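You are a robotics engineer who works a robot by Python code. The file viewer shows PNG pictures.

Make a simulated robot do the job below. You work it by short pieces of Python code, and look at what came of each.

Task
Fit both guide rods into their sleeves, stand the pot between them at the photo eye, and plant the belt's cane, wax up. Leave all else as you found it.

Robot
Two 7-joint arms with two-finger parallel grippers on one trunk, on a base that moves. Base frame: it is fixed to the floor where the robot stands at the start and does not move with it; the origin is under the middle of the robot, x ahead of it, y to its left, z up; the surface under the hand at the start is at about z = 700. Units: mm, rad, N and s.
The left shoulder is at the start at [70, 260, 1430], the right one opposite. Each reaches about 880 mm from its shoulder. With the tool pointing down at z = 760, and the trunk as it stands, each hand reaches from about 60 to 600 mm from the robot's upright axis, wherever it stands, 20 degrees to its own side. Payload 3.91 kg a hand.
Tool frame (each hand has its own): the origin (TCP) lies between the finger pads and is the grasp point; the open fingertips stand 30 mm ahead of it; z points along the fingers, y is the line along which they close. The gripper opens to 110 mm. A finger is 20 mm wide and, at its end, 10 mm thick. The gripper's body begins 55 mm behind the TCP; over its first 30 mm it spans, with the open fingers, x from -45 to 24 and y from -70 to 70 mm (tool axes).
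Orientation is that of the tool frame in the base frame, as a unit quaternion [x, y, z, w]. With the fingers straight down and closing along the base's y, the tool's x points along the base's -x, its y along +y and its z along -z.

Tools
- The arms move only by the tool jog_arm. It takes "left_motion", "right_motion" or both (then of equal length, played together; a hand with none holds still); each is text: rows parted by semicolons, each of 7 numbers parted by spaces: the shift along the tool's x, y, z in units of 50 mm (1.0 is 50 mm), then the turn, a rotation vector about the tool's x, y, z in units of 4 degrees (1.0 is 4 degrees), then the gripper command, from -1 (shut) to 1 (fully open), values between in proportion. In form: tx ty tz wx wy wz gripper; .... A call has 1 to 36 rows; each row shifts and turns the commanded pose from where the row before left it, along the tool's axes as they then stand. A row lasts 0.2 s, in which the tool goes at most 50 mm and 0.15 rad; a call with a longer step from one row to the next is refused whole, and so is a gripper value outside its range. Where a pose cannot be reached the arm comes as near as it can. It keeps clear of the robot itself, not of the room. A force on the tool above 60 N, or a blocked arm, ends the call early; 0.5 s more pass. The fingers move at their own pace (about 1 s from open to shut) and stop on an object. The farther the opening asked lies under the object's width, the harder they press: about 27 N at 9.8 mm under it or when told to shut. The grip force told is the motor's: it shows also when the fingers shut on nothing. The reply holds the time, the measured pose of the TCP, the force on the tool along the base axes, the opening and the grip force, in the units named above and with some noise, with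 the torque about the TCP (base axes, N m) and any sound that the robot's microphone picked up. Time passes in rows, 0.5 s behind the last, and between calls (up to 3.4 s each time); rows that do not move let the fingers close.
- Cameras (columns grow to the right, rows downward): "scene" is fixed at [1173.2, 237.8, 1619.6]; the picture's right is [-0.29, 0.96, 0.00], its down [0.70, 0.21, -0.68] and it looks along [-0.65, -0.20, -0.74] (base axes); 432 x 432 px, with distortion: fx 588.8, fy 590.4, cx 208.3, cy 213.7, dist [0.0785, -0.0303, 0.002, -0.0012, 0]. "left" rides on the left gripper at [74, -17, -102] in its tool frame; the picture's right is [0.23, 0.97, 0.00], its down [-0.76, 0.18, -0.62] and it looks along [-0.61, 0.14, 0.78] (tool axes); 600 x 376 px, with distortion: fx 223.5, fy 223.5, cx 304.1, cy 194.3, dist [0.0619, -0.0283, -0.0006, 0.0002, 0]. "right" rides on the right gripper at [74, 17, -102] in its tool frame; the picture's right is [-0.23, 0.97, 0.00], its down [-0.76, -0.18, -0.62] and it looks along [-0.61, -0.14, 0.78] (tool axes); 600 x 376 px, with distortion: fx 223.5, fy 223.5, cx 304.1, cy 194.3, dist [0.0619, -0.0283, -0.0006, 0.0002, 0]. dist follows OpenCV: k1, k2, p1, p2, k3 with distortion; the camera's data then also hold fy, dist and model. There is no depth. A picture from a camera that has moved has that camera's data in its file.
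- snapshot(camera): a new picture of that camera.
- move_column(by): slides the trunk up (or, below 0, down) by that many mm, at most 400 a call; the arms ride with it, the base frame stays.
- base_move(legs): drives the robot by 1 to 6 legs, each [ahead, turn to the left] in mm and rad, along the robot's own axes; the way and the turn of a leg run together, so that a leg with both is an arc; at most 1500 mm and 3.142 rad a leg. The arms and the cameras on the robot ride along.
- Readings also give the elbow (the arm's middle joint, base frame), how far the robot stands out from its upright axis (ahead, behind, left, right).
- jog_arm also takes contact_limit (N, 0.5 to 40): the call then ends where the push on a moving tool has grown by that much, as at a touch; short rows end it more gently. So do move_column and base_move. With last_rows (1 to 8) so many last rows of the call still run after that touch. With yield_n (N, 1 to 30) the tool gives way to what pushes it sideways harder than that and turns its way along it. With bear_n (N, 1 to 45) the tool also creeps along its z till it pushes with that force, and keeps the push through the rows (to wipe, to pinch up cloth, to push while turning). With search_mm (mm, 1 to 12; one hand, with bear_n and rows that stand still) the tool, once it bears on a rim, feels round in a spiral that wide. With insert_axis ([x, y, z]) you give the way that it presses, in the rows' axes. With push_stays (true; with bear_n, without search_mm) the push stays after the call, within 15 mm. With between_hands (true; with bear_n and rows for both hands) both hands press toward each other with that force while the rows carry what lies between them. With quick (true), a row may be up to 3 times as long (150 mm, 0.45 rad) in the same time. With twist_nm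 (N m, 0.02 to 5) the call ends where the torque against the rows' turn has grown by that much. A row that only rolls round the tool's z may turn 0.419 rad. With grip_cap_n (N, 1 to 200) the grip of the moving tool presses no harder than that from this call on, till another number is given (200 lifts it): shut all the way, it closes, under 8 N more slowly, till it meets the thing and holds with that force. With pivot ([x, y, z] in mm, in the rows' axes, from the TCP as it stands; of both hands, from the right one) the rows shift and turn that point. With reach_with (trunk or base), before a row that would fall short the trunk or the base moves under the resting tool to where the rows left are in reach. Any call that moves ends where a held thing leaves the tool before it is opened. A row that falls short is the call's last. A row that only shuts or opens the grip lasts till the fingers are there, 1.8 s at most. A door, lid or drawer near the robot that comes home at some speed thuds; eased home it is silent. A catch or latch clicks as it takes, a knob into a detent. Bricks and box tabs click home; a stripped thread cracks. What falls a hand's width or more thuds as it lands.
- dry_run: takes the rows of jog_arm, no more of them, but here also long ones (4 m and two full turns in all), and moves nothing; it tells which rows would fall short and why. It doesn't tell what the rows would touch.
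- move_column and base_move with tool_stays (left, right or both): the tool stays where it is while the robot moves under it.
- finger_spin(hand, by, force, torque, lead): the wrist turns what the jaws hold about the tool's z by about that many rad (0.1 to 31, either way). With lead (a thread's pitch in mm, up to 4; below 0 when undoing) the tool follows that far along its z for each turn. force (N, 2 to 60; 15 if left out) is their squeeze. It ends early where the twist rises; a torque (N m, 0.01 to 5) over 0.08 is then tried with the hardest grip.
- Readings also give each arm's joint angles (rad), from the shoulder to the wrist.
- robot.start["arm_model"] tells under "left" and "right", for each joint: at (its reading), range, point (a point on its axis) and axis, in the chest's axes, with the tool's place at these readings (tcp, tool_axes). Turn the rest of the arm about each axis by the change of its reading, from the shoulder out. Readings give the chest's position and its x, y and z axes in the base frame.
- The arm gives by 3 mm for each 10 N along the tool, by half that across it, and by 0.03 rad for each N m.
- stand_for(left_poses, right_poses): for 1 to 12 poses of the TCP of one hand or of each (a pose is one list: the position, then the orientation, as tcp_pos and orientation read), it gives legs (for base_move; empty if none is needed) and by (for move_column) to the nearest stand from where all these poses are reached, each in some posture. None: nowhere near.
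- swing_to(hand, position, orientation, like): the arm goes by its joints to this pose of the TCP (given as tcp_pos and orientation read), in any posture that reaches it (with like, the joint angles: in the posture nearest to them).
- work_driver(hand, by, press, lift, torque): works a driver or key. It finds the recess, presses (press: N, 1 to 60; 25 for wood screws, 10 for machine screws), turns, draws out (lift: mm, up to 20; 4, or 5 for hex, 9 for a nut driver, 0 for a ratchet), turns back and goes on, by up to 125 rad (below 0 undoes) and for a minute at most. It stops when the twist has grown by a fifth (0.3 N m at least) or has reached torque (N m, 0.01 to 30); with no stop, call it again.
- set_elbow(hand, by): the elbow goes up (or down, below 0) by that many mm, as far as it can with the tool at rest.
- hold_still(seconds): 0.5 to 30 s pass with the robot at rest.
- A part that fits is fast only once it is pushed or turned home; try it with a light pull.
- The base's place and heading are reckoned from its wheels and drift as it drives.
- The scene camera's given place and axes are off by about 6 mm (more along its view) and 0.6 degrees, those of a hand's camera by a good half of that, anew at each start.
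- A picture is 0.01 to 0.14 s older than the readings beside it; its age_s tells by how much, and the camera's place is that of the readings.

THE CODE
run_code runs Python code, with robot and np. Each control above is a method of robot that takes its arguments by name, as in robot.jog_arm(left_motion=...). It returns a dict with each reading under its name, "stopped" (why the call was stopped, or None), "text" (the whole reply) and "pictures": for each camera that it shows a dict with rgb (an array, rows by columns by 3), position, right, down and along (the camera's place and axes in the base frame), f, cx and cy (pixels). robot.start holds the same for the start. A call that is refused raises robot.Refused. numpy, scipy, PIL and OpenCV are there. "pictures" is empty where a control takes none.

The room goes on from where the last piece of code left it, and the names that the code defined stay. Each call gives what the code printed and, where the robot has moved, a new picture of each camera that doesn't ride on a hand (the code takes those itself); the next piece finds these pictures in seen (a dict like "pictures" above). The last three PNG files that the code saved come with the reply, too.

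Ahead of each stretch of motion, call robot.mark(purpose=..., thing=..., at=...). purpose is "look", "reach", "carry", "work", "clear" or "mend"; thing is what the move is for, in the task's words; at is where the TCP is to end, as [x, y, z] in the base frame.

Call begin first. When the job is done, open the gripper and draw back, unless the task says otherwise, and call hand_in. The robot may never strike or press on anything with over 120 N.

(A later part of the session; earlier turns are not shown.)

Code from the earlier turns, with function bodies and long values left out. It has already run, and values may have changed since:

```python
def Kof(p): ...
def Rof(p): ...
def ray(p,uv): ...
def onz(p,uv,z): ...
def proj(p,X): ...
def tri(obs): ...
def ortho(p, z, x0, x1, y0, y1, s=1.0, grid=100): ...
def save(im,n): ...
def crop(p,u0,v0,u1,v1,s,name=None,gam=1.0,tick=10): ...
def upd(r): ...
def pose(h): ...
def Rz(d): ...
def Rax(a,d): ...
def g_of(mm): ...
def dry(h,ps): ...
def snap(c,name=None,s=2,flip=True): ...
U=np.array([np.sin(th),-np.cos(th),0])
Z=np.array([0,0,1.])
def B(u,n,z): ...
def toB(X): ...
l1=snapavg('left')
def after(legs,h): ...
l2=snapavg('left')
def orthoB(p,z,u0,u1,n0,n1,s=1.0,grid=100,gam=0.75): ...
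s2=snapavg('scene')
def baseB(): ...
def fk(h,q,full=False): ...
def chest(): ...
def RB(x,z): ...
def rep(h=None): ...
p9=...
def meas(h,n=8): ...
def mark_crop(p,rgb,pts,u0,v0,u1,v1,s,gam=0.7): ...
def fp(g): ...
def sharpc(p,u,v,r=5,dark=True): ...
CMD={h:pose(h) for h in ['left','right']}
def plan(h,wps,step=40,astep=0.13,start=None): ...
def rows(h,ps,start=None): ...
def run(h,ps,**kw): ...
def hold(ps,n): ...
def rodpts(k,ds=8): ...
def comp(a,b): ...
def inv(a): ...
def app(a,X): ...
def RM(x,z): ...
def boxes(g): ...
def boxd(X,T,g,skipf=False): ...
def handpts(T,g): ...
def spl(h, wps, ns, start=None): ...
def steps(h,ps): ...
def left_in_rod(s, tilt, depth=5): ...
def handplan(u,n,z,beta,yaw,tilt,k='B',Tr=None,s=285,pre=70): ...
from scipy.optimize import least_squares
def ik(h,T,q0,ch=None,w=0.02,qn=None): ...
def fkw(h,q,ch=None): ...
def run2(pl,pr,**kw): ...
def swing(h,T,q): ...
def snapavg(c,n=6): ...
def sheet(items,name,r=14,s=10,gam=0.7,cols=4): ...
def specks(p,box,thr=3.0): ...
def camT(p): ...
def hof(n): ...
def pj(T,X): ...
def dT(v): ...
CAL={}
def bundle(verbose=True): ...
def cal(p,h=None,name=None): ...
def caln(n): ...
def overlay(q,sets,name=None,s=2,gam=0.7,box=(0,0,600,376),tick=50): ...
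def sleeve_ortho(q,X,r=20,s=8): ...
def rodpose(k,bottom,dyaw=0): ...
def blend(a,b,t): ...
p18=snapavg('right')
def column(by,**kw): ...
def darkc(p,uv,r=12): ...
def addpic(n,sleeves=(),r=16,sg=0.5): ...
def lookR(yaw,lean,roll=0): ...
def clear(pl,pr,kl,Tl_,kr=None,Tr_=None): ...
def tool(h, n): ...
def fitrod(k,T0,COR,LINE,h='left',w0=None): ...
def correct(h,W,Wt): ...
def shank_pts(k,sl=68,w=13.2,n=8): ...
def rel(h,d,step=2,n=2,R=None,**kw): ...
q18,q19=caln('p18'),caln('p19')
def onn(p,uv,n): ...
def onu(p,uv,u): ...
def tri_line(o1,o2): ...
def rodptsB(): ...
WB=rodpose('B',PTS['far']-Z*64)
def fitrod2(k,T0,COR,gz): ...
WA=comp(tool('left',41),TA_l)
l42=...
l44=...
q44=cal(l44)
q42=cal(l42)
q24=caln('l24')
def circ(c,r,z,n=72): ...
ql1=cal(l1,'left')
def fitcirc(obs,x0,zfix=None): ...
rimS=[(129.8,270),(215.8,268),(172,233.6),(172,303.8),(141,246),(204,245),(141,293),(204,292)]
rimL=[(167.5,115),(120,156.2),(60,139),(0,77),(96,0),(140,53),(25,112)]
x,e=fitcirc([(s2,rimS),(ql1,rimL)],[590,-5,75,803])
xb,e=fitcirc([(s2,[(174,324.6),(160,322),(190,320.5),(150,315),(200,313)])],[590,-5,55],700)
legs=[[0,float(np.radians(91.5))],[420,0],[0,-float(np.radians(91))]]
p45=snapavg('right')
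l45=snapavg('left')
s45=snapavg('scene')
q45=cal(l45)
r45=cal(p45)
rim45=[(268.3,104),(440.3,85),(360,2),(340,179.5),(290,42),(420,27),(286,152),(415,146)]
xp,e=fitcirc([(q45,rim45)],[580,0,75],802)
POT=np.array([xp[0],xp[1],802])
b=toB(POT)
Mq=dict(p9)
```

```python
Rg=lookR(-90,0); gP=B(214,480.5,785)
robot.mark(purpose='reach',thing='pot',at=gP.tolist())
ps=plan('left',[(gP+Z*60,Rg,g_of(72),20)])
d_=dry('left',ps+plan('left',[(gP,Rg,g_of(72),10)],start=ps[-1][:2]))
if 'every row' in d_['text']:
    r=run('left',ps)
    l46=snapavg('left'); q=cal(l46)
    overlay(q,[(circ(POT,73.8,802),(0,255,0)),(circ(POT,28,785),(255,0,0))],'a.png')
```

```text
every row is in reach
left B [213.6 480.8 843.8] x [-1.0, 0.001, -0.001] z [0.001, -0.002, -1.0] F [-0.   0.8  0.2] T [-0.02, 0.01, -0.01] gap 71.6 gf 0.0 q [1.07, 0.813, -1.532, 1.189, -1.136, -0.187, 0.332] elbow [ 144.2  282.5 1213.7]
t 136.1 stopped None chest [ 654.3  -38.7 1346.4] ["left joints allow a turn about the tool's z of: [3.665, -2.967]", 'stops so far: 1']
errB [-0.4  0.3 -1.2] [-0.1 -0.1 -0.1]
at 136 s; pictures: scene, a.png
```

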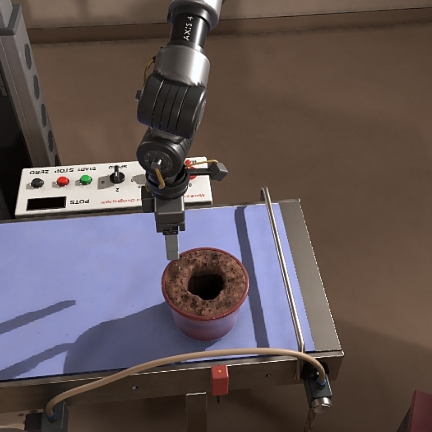

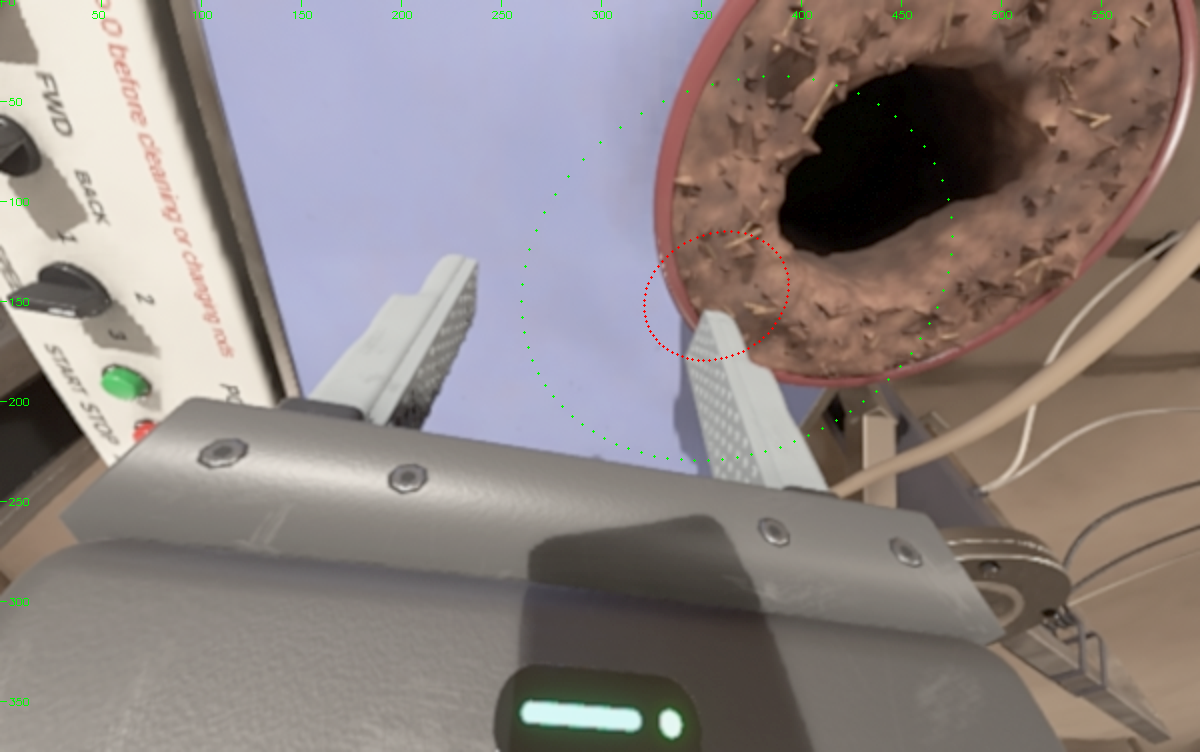

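```python
print(r['text'][-500:])
s46=snapavg('scene'); p46=snapavg('right'); l46b=snapavg('left')
print(np.abs(l46b['rgb'].astype(int)-l46['rgb']).mean())
q=cal(l46)
rim46=[(326.3,104),(361,0),(415,193.5),(345,163),(500,167),(560,120),(595,62),(336,45)]
for z in (798,802,806):
    xp2,e=fitcirc([(q,rim46)],[580,50,75],z); x1,e1_=fitcirc([(q45,rim45)],[580,0,75],z); print(z,xp2,e,toB(np.array([*xp2[:2],z])),x1[2])
save(np.hstack([crop(s_,0,100,432,432,2,None,.8,0)[:, :700] for s_ in (s45,s46)]),'a.png')
save(np.vstack([crop(p_,0,0,600,260,2,None,.7,0) for p_ in (p45,p46)]),'b.png')
xp2,e=fitcirc([(q,rim46)],[580,50,75],802); POT=np.array([*xp2[:2],802]); b=toB(POT)
save(orthoB(q,800,b[0]-90,b[0]+90,b[1]-90,b[1]+90,4,20,.6),'c.png')
```

```text
0.03]
right_finger_gap: 70.0
right_grasp_force: 0.1
right_joint angles: [1.204, 0.74, -1.754, 1.972, -1.19, -0.578, 2.721]
right_elbow: [716.2, -951.2, 1234.2]
left joints allow a turn about the tool's z of: [3.665, -2.967]
trunk travel left (down, up): [-857.0, 83.0]
robot x, y, heading: [211.4, -618.7, 0.376]
stands out: [573.0, 284.0, 581.0, 563.0]
chest position: [209.2, -621.2, 1346.4]
chest axes: [[0.9298, 0.3681, -0.0003], [-0.3681, 0.9298, -0.0002], [0.0002, 0.0003, 1.0]]
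stops so far: 1
3.143937647754137
798 [586.9  64.2  77.2] [-0.2 -0.4  0.5 -0.5 -0.5  0.4 -0.2  0.8] [160.4 568.2 798. ] 75.20857389830454
802 [584.3  63.6  75.1] [-0.2 -0.4  0.5 -0.5 -0.5  0.4 -0.2  0.8] [159.9 565.6 802. ] 73.76949243772573
806 [581.7  63.1  73. ] [-0.2 -0.4  0.5 -0.5 -0.4  0.4 -0.2  0.8] [159.4 562.9 806. ] 72.33041099414787
at 136 s; pictures: a.png, b.png, c.png
```

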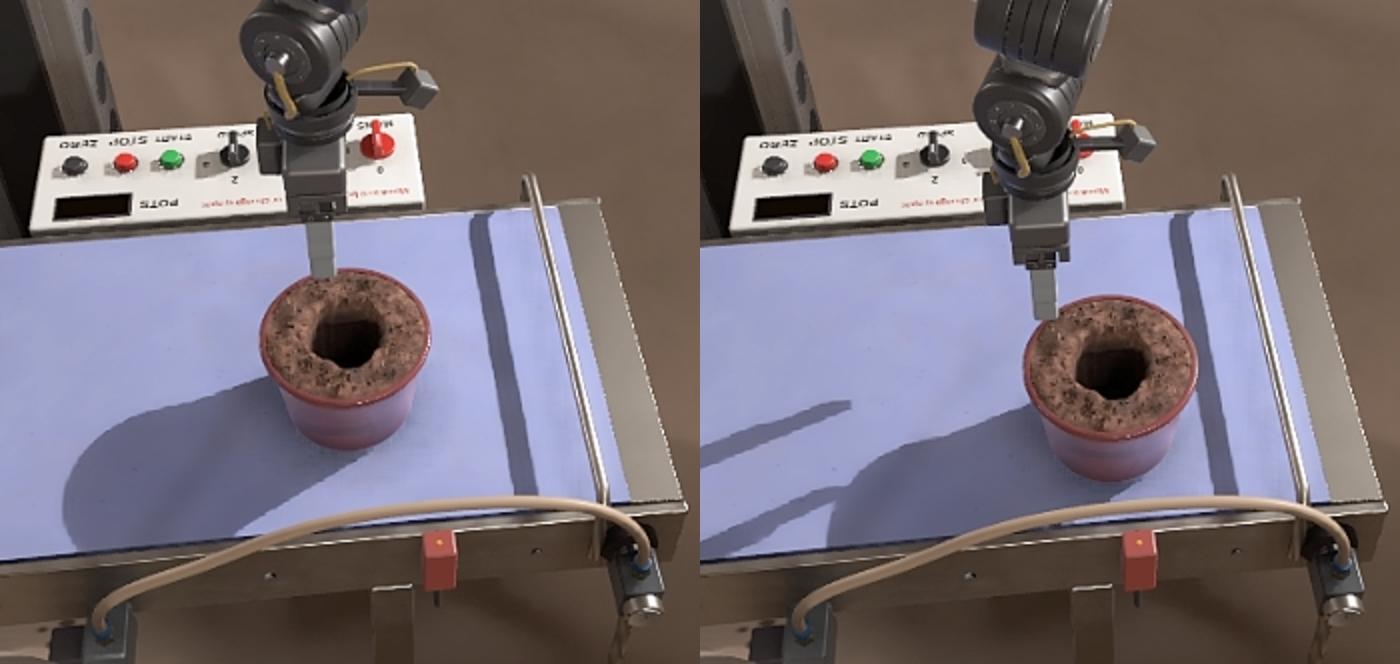

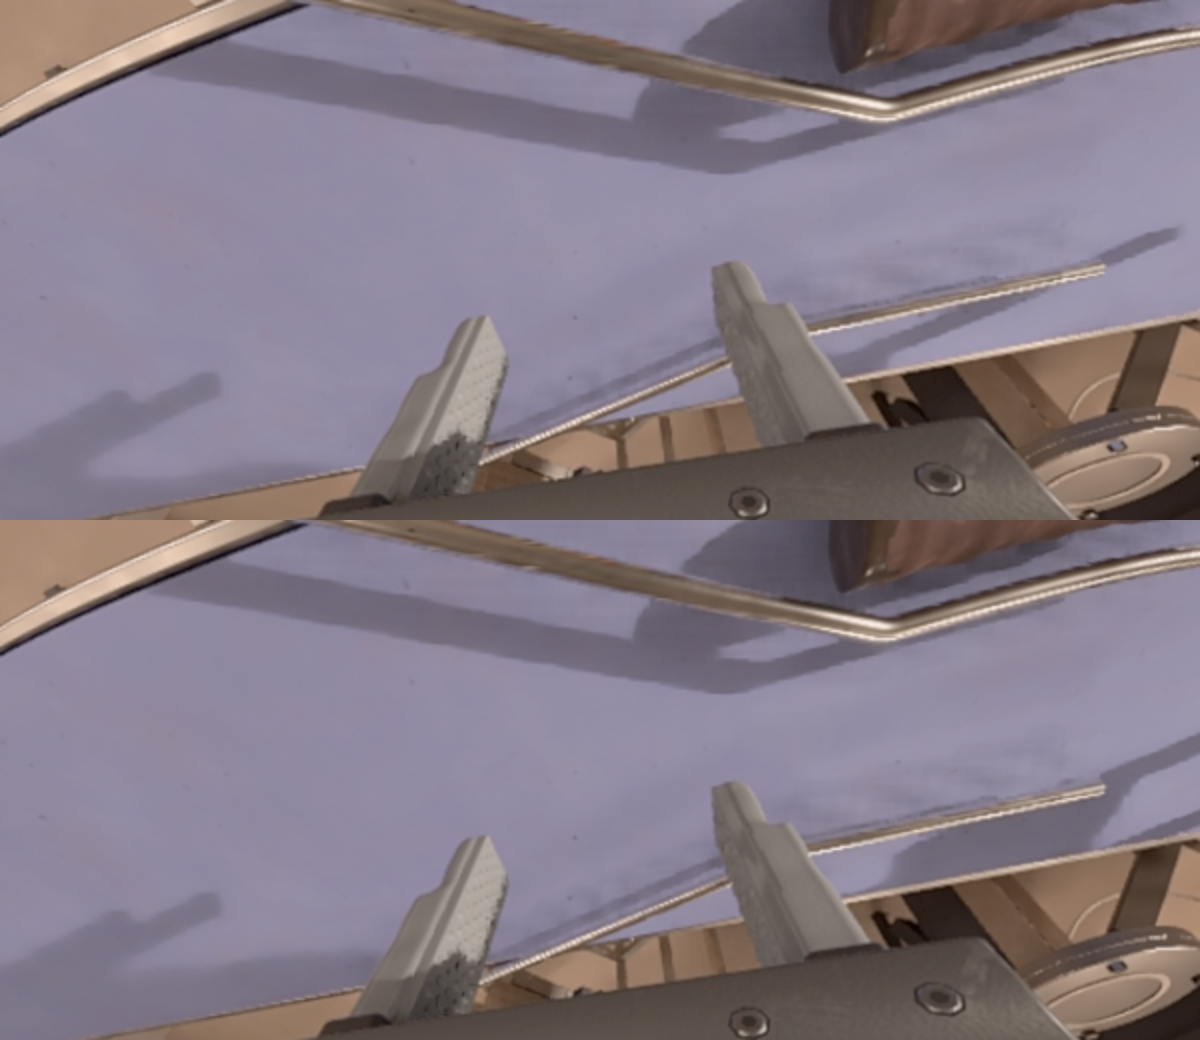

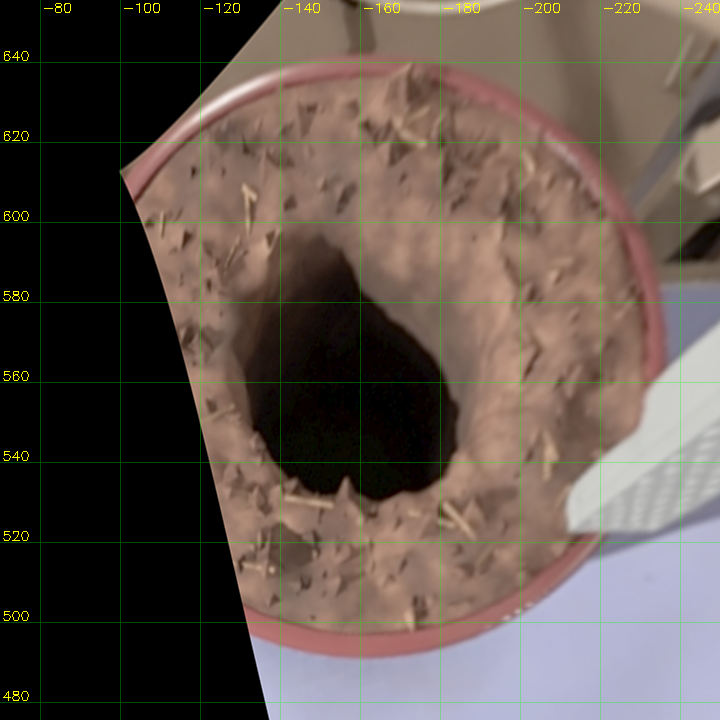

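```python
POT=B(159.4,563,806); gP=B(158.5,512.5,787)
robot.mark(purpose='reach',thing='pot',at=gP.tolist())
ps=plan('left',[(B(195,492,852),Rg,g_of(72),15),(gP+Z*60,Rg,g_of(72),15)])
d_=dry('left',ps+plan('left',[(gP,Rg,g_of(72),10)],start=ps[-1][:2]))
if 'every row' in d_['text']:
    r=run('left',ps,contact_limit=6)
    l47=snapavg('left'); q=cal(l47)
    overlay(q,[(circ(POT,73,806),(0,255,0)),(circ(POT,28,790),(255,0,0))],'a.png')
```

```text
every row is in reach
left B [159.3 511.5 845.7] x [-1.0, 0.001, -0.002] z [0.002, -0.003, -1.0] F [-0.5  0.3  0. ] T [-0.01, 0.01, -0.01] gap 71.6 gf 0.0 q [1.117, 0.752, -1.574, 0.853, -1.119, -0.04, 0.096] elbow [ 162.   300.9 1217. ]
t 139.1 stopped None chest [ 654.6  -38.7 1346.4] ["left joints allow a turn about the tool's z of: [3.665, -3.316]", 'stops so far: 1']
errB [ 0.8 -1.  -1.3] [-0.2 -0.1 -0.1]
at 139 s; pictures: scene, a.png
```

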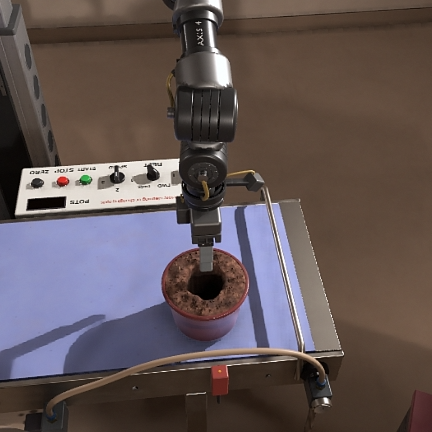

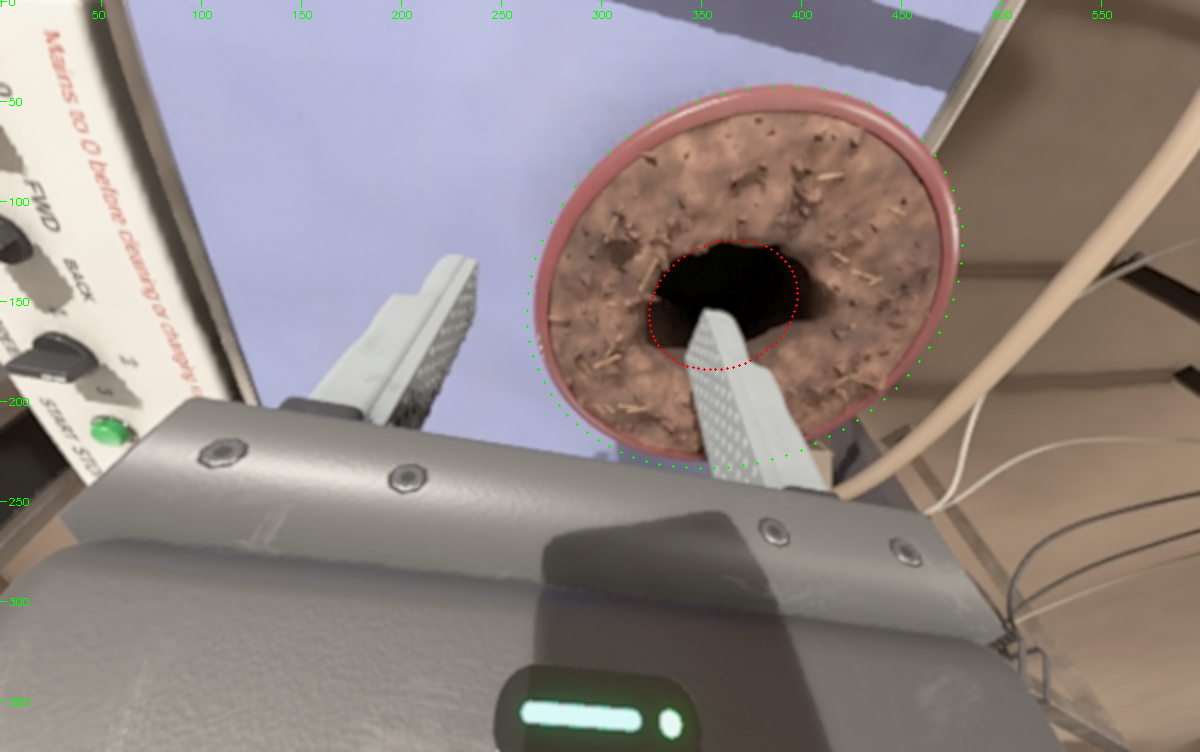

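```python
q47=cal(l47); rim47=[(266.3,155),(479,122),(390,41.5),(335,230),(291,95),(452,65),(285,200),(448,187),(330,58)]
xp,e=fitcirc([(cal(l46),rim46),(q47,rim47)],[*POT[:2],73,805]); print(xp,e); POT=np.array([xp[0],xp[1],xp[3]]); RP=xp[2]; b=toB(POT); print(b)
gP=B(b[0]-0.5,b[1]-(RP+29)/2,787); print(toB(gP))
r=run('left',plan('left',[(gP+Z*35,Rg,g_of(68),8),(gP,Rg,g_of(68),5)]),contact_limit=5)
l48=snapavg('left'); overlay(cal(l48),[(circ(POT,RP,POT[2]),(0,255,0))],'a.png')
if not r['stopped']:
    r=run('left',[(*CMD['left'],-1)])
    l49=snapavg('left'); overlay(cal(l49),[(circ(POT,RP,POT[2]),(0,255,0))],'b.png')
```

```text
[584.2  63.3  73.9 801.8] [ 0.7  0.7  1.7  0.4  1.1  2.1  1.5  1.8 -0.3 -1.   0.5 -0.7 -1.4 -1.2
 -3.  -3.5  0.6]
[160.2 565.3 801.8]
[159.7 513.9 787. ]
left B [160.5 513.6 788.4] x [-1.0, 0.001, 0.003] z [-0.003, 0.001, -1.0] F [-0.4 -0.3 -1. ] T [0.04, 0.01, -0.03] gap 68.1 gf 0.0 q [1.037, 0.602, -1.63, 0.548, -1.002, 0.068, -0.014] elbow [ 208.7  317.  1178.6]
t 141.9 stopped None chest [ 654.6  -38.7 1346.4] ["left joints allow a turn about the tool's z of: [3.665, -6.283]", 'stops so far: 1']
errB [ 0.8 -0.3  1.4] [ 0.   0.2 -0.1]
left B [160.1 515.3 788.6] x [-1.0, 0.001, 0.005] z [-0.005, 0.014, -1.0] F [1.3 0.6 1.2] T [0.43, 0.01, -0.12] gap 43.4 gf 27.1 q [1.033, 0.613, -1.621, 0.565, -0.991, 0.059, -0.012] elbow [ 208.6  313.9 1177.9]
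t 143.8 stopped None chest [ 655.3  -37.7 1347.1] ["left joints allow a turn about the tool's z of: [3.665, -6.283]", 'stops so far: 1']
errB [0.5 1.4 1.6] [ 0.8  0.3 -0.1]
at 144 s; pictures: scene, a.png, b.png
```

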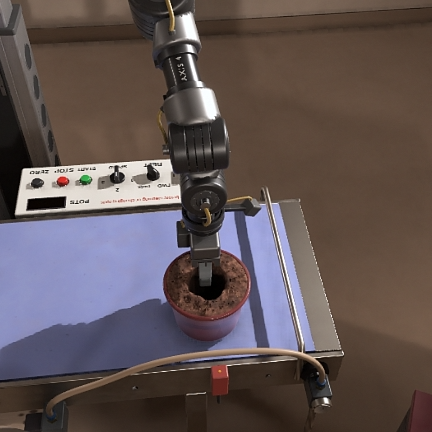

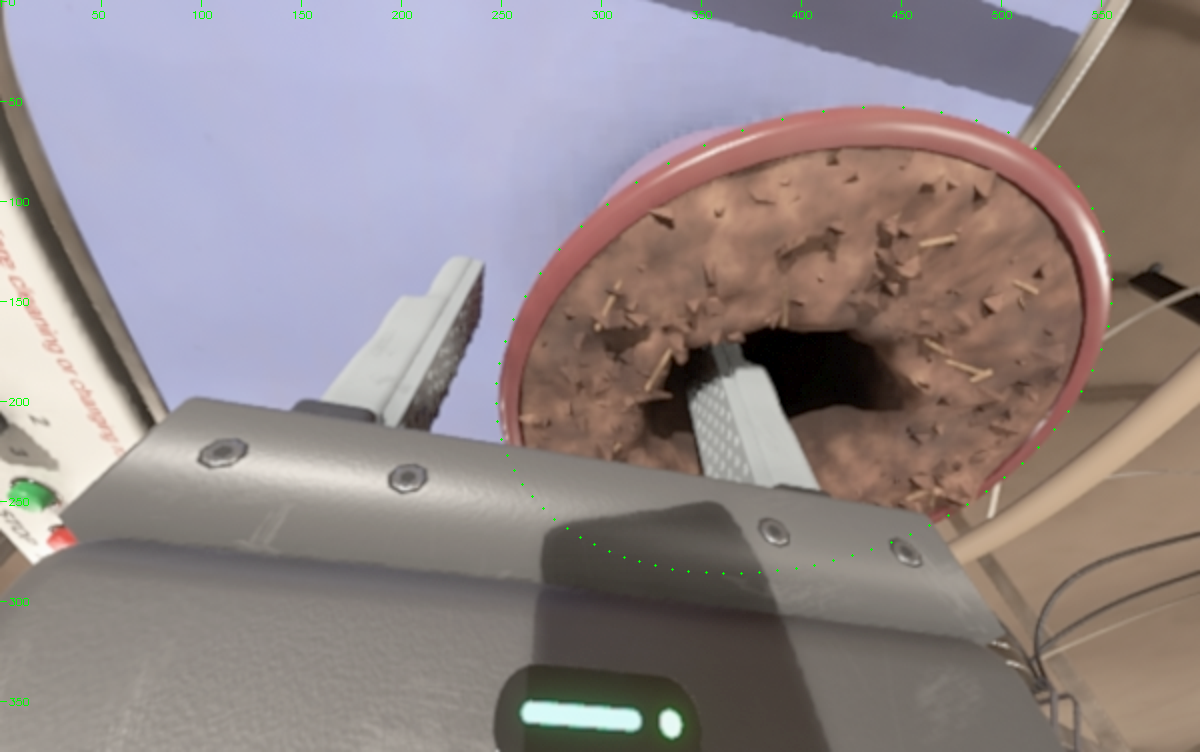

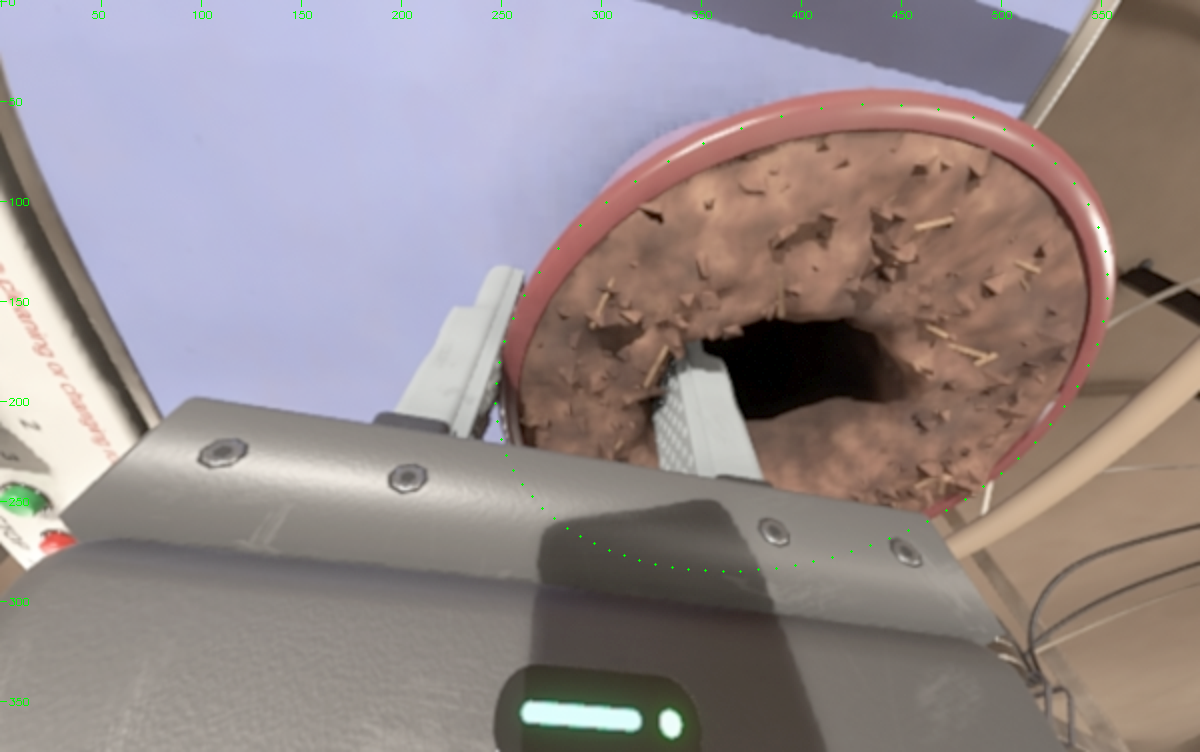

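```python
p,Q=CMD['left']
robot.mark(purpose='carry',thing='pot',at=B(724,444,787).tolist())
r=run('left',plan('left',[(p+B(0,0,20),Q,None,7),(p+B(25,-12,52),Q,None,14)]))
l50=snapavg('left'); s50=snapavg('scene')
PL=app(inv(cal(l49)['Tc']),POT+B(-2.5,1,0))
def potpts(T): return np.vstack([app(T,circ(PL,RP,PL[2])),app(T,circ(PL,58,PL[2]+102))])
overlay(cal(l50),[(potpts(cal(l50)['Tc']),(0,255,0))],'a.png')
crop(s50,110,170,290,350,5,'b.png',.8,20)
```

```text
left B [183.3 501.9 838.5] x [-1.0, -0.0, 0.004] z [-0.004, 0.002, -1.0] F [ 0.5  0.1 -5.6] T [-0.24, -0.03, -0.01] gap 43.3 gf 26.5 q [1.079, 0.773, -1.527, 0.984, -1.119, -0.124, 0.182] elbow [ 154.5  293.9 1210.9]
t 146.3 stopped None chest [ 653.7  -37.4 1347.6] ["left joints allow a turn about the tool's z of: [3.665, -3.142]", 'stops so far: 1']
errB [-1.4 -0.  -0.5] [0.1 0.2 0. ]
at 146 s; pictures: scene, a.png, b.png
```

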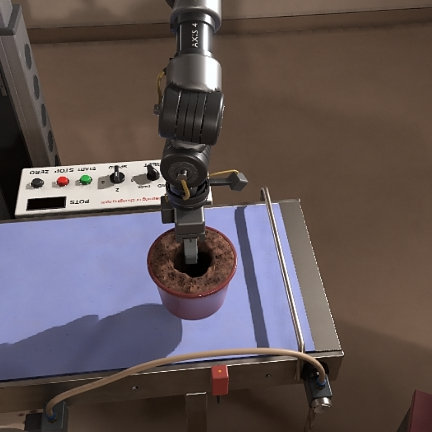

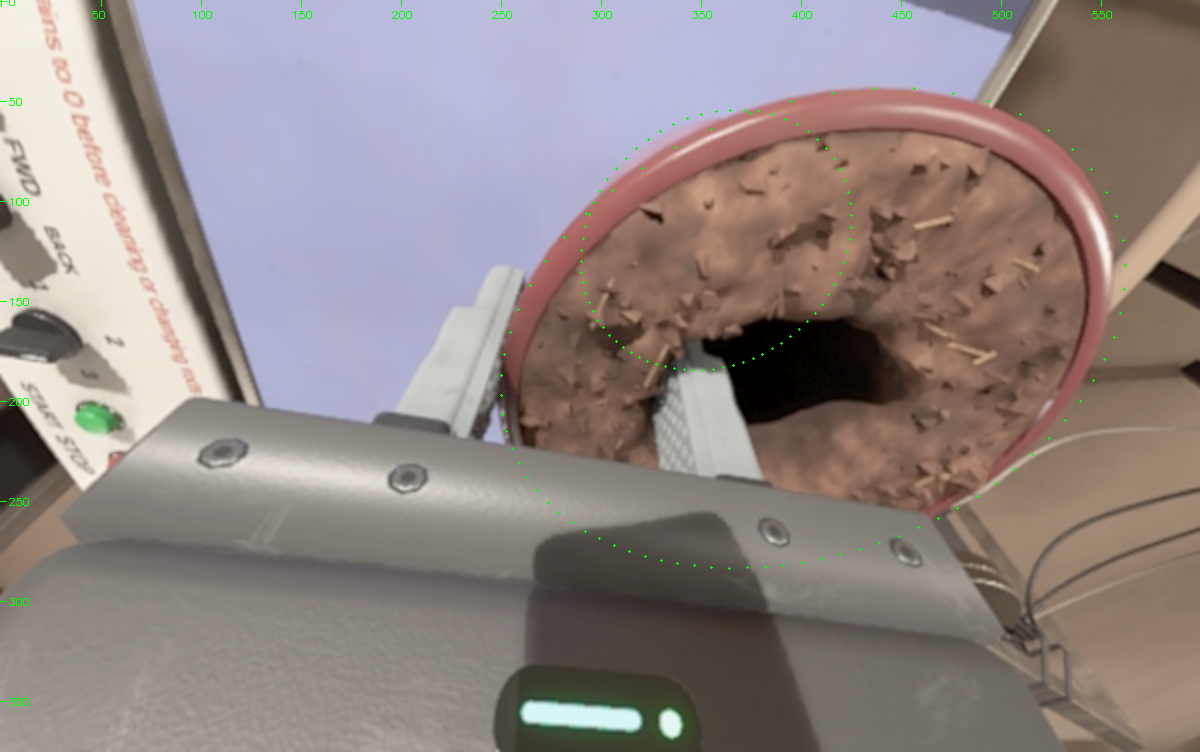

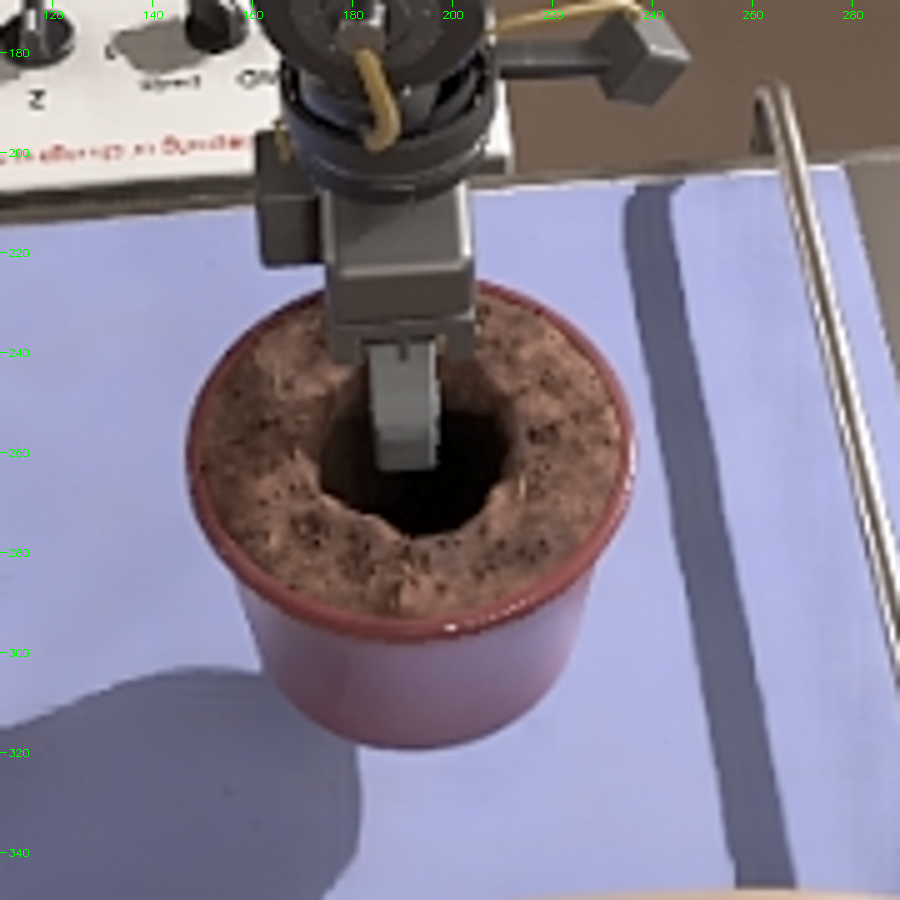

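```python
Rc=Rax(U,0.9)*Rg; tP=B(727,444.5,787)
ps=plan('left',[(B(215,496,845),Rc,None,16),(B(690,448,848),Rc,None,32),(tP+Z*54,Rc,None,14)])
d_=dry('left',ps+plan('left',[(tP-Z*4,Rc,None,10)],start=ps[-1][:2]))
if 'every row' in d_['text']:
    r=run('left',hold(ps,1))
    l51=snapavg('left'); p51=snapavg('right')
    PL=app(inv(cal(l49)['Tc']),POT+B(-2.5,0,0))
    overlay(cal(l51),[(potpts(cal(l51)['Tc']),(0,255,0))],'a.png')
    overlay(cal(p51),[(potpts(tool('left',51)),(0,255,0))],'b.png')
    save(np.hstack([orthoB(cal(p),730,600,900,250,650,2.2,50) for p in (l51,p51)]),'c.png')
    print(toB(app(tool('left',51),PL+[0,0,71])))
```

```text
every row is in reach
left B [726.5 443.4 840.3] x [-1.0, 0.005, 0.001] z [-0.001, 0.019, -1.0] F [-0.2  0.7 -4.8] T [-0.27, -0.03, 0.03] gap 43.3 gf 26.5 q [1.122, -0.26, -1.749, 0.846, -1.229, -0.304, 1.096] elbow [ 526.6  350.4 1183.9]
t 150.9 stopped None chest [ 655.5  -37.9 1347.6] ["left joints allow a turn about the tool's z of: [4.538, -2.443]", 'stops so far: 1']
errB [-0.5 -1.1 -0.7] [ 0.2  0.  -0.3]
[723.7 496.7 782.1]
at 151 s; pictures: scene, a.png, b.png, c.png
```

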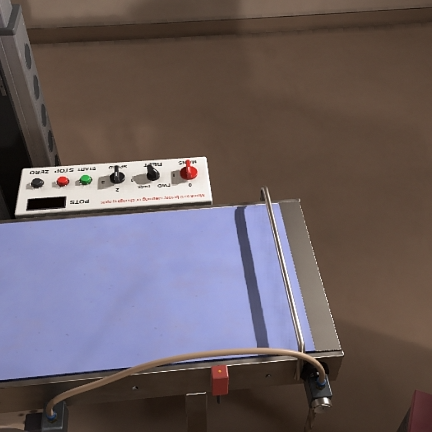

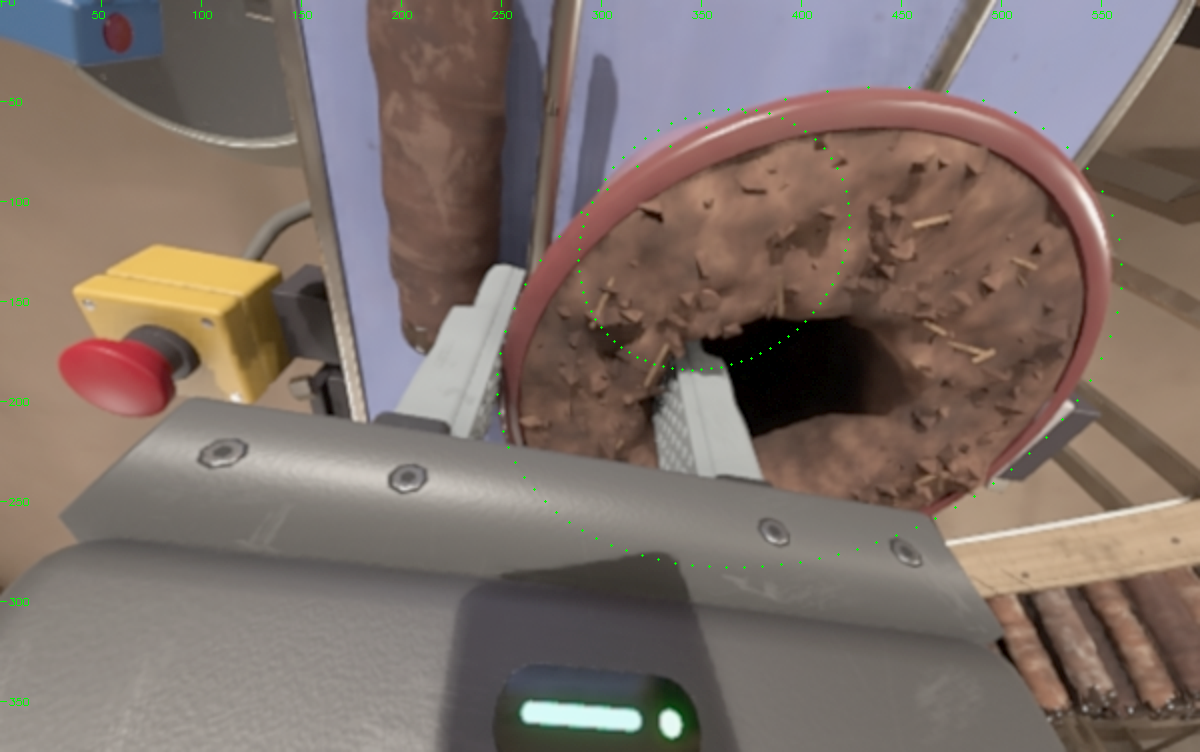

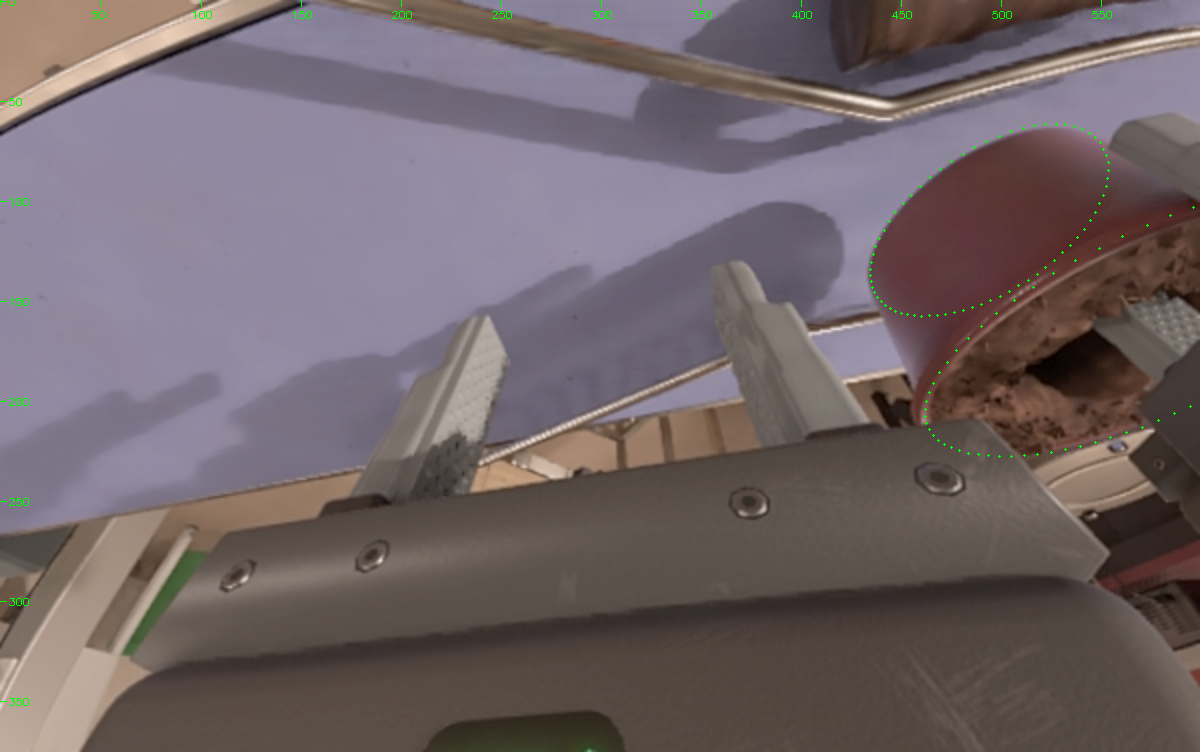

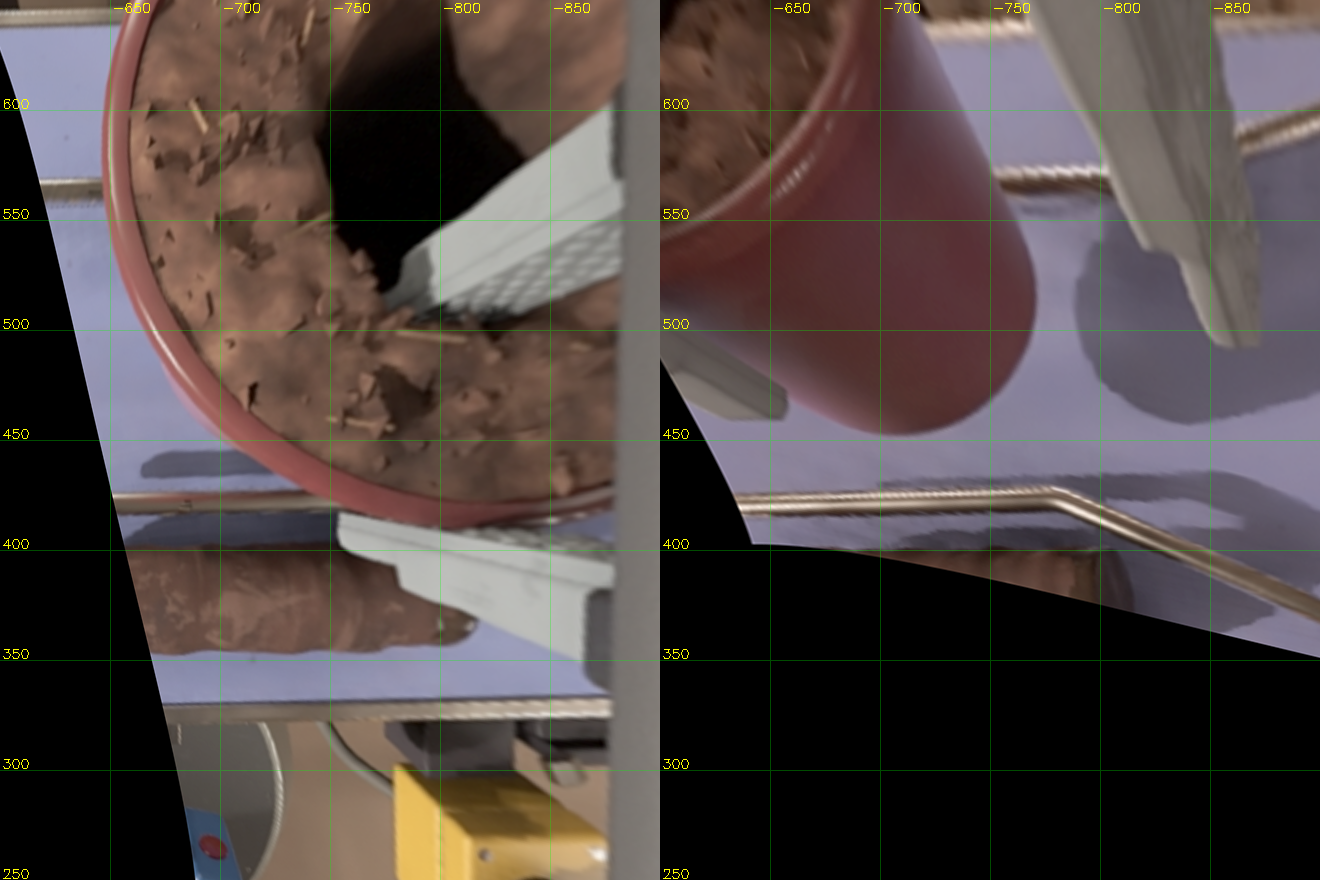

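```python
p,Q=CMD['left']; p=p+B(3,-0.3,0)
r=run('left',plan('left',[(p-Z*44,Q,None,5),(p-Z*60,Q,None,2)]),contact_limit=6)
l52=snapavg('left'); p52=snapavg('right')
overlay(cal(l52),[(potpts(cal(l52)['Tc']),(0,255,0))],'a.png')
overlay(cal(p52),[(potpts(tool('left',52)),(0,255,0))],'b.png')
print(toB(app(tool('left',52),PL+[0,0,102])))
```

```text
left B [730.6 443.1 794.7] x [-1.0, 0.004, 0.009] z [-0.009, 0.028, -1.0] F [ 0.5 -0.2 -4.3] T [-0.16, 0.06, -0.02] gap 43.0 gf 25.7 q [0.733, -0.267, -0.888, 0.677, -1.045, -1.133, 0.286] elbow [ 518.9  285.7 1097.7]
t 155.1 stopped stopped in row 12 (left hand): the force on the tool changed by as much as was asked; the commanded pose now lies on the row's line, as far along as the tool got chest [ 655.8  -38.3 1347.6] ["left joints allow a turn about the tool's z of: [4.363, 0.0]", 'stops so far: 1', "stopped in row 12 (left hand): the force on the tool changed by as much as was asked; the commanded pose now lies on the row's line, as far along as the tool got"]
errB [ 0.6 -1.1 13.7] [ 0.7  0.5 -0.2]
[727.1 496.9 706.4]
at 155 s; pictures: scene, a.png, b.png
```

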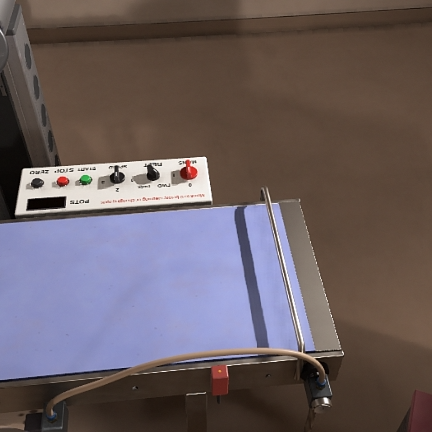

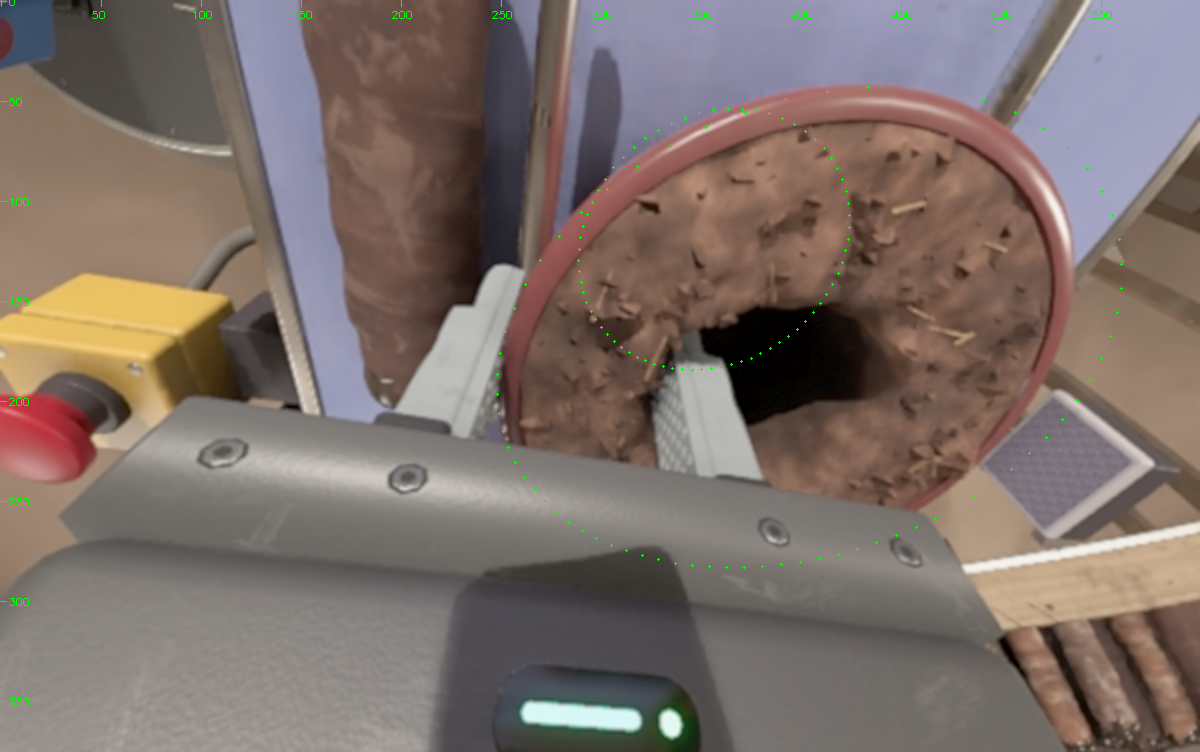

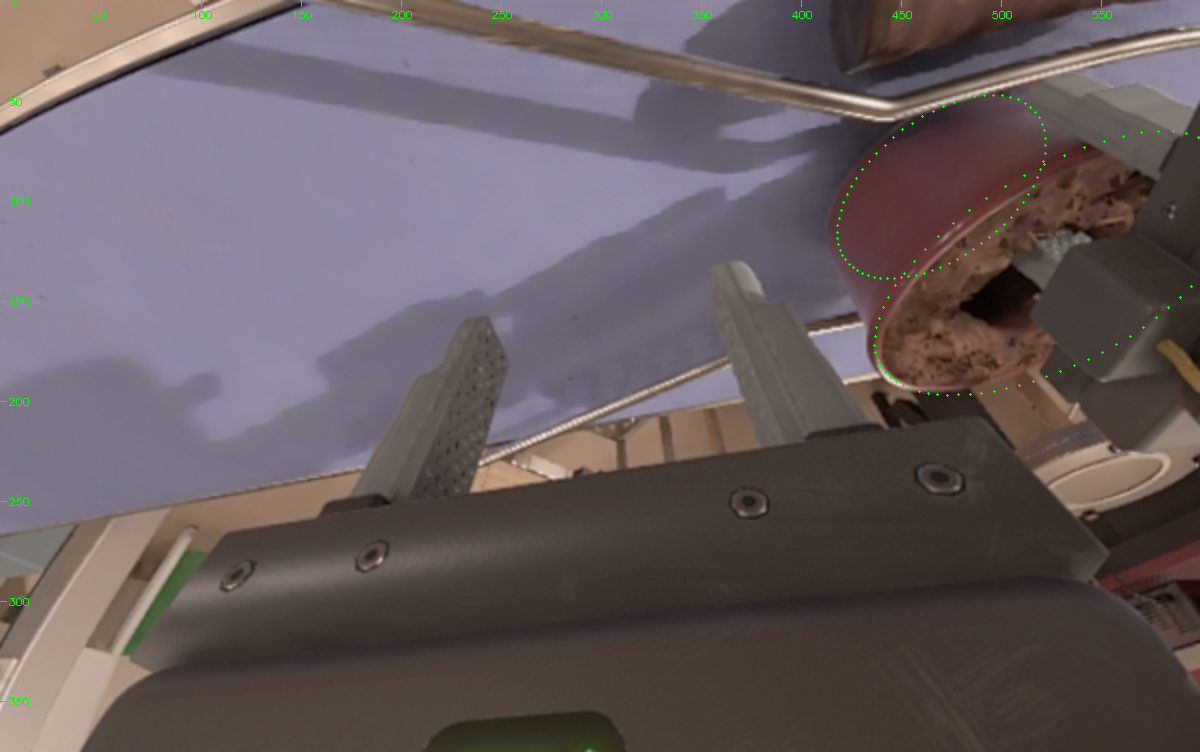

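```python
p,Q=CMD['left']
r=run('left',hold(plan('left',[(p+B(0,0,-5),Q,None,1.3)]),1),contact_limit=8)
l53=snapavg('left'); p53=snapavg('right')
overlay(cal(l53),[(potpts(cal(l53)['Tc']),(0,255,0))],'a.png')
overlay(cal(p53),[(potpts(tool('left',53)),(0,255,0))],'b.png')
```

```text
left B [731.5 442.1 794.4] x [-1.0, 0.01, 0.008] z [-0.007, 0.036, -0.999] F [-0.1 -0.5 -5.1] T [-0.25, 0.03, 0.02] gap 43.0 gf 26.6 q [0.73, -0.264, -0.899, 0.684, -1.033, -1.126, 0.279] elbow [ 519.   287.  1091.6]
t 156.7 stopped stopped in row 5 (left hand): the force on the tool changed by as much as was asked; the commanded pose now lies on the row's line, as far along as the tool got chest [ 655.7  -38.2 1347.5] ["left joints allow a turn about the tool's z of: [4.189, -0.175]", 'stops so far: 1', "stopped in row 5 (left hand): the force on the tool changed by as much as was asked; the commanded pose now lies on the row's line, as far along as the tool got"]
errB [ 0.9 -1.   4.7] [ 0.5 -0.1 -0.3]
at 157 s; pictures: scene, a.png, b.png
```

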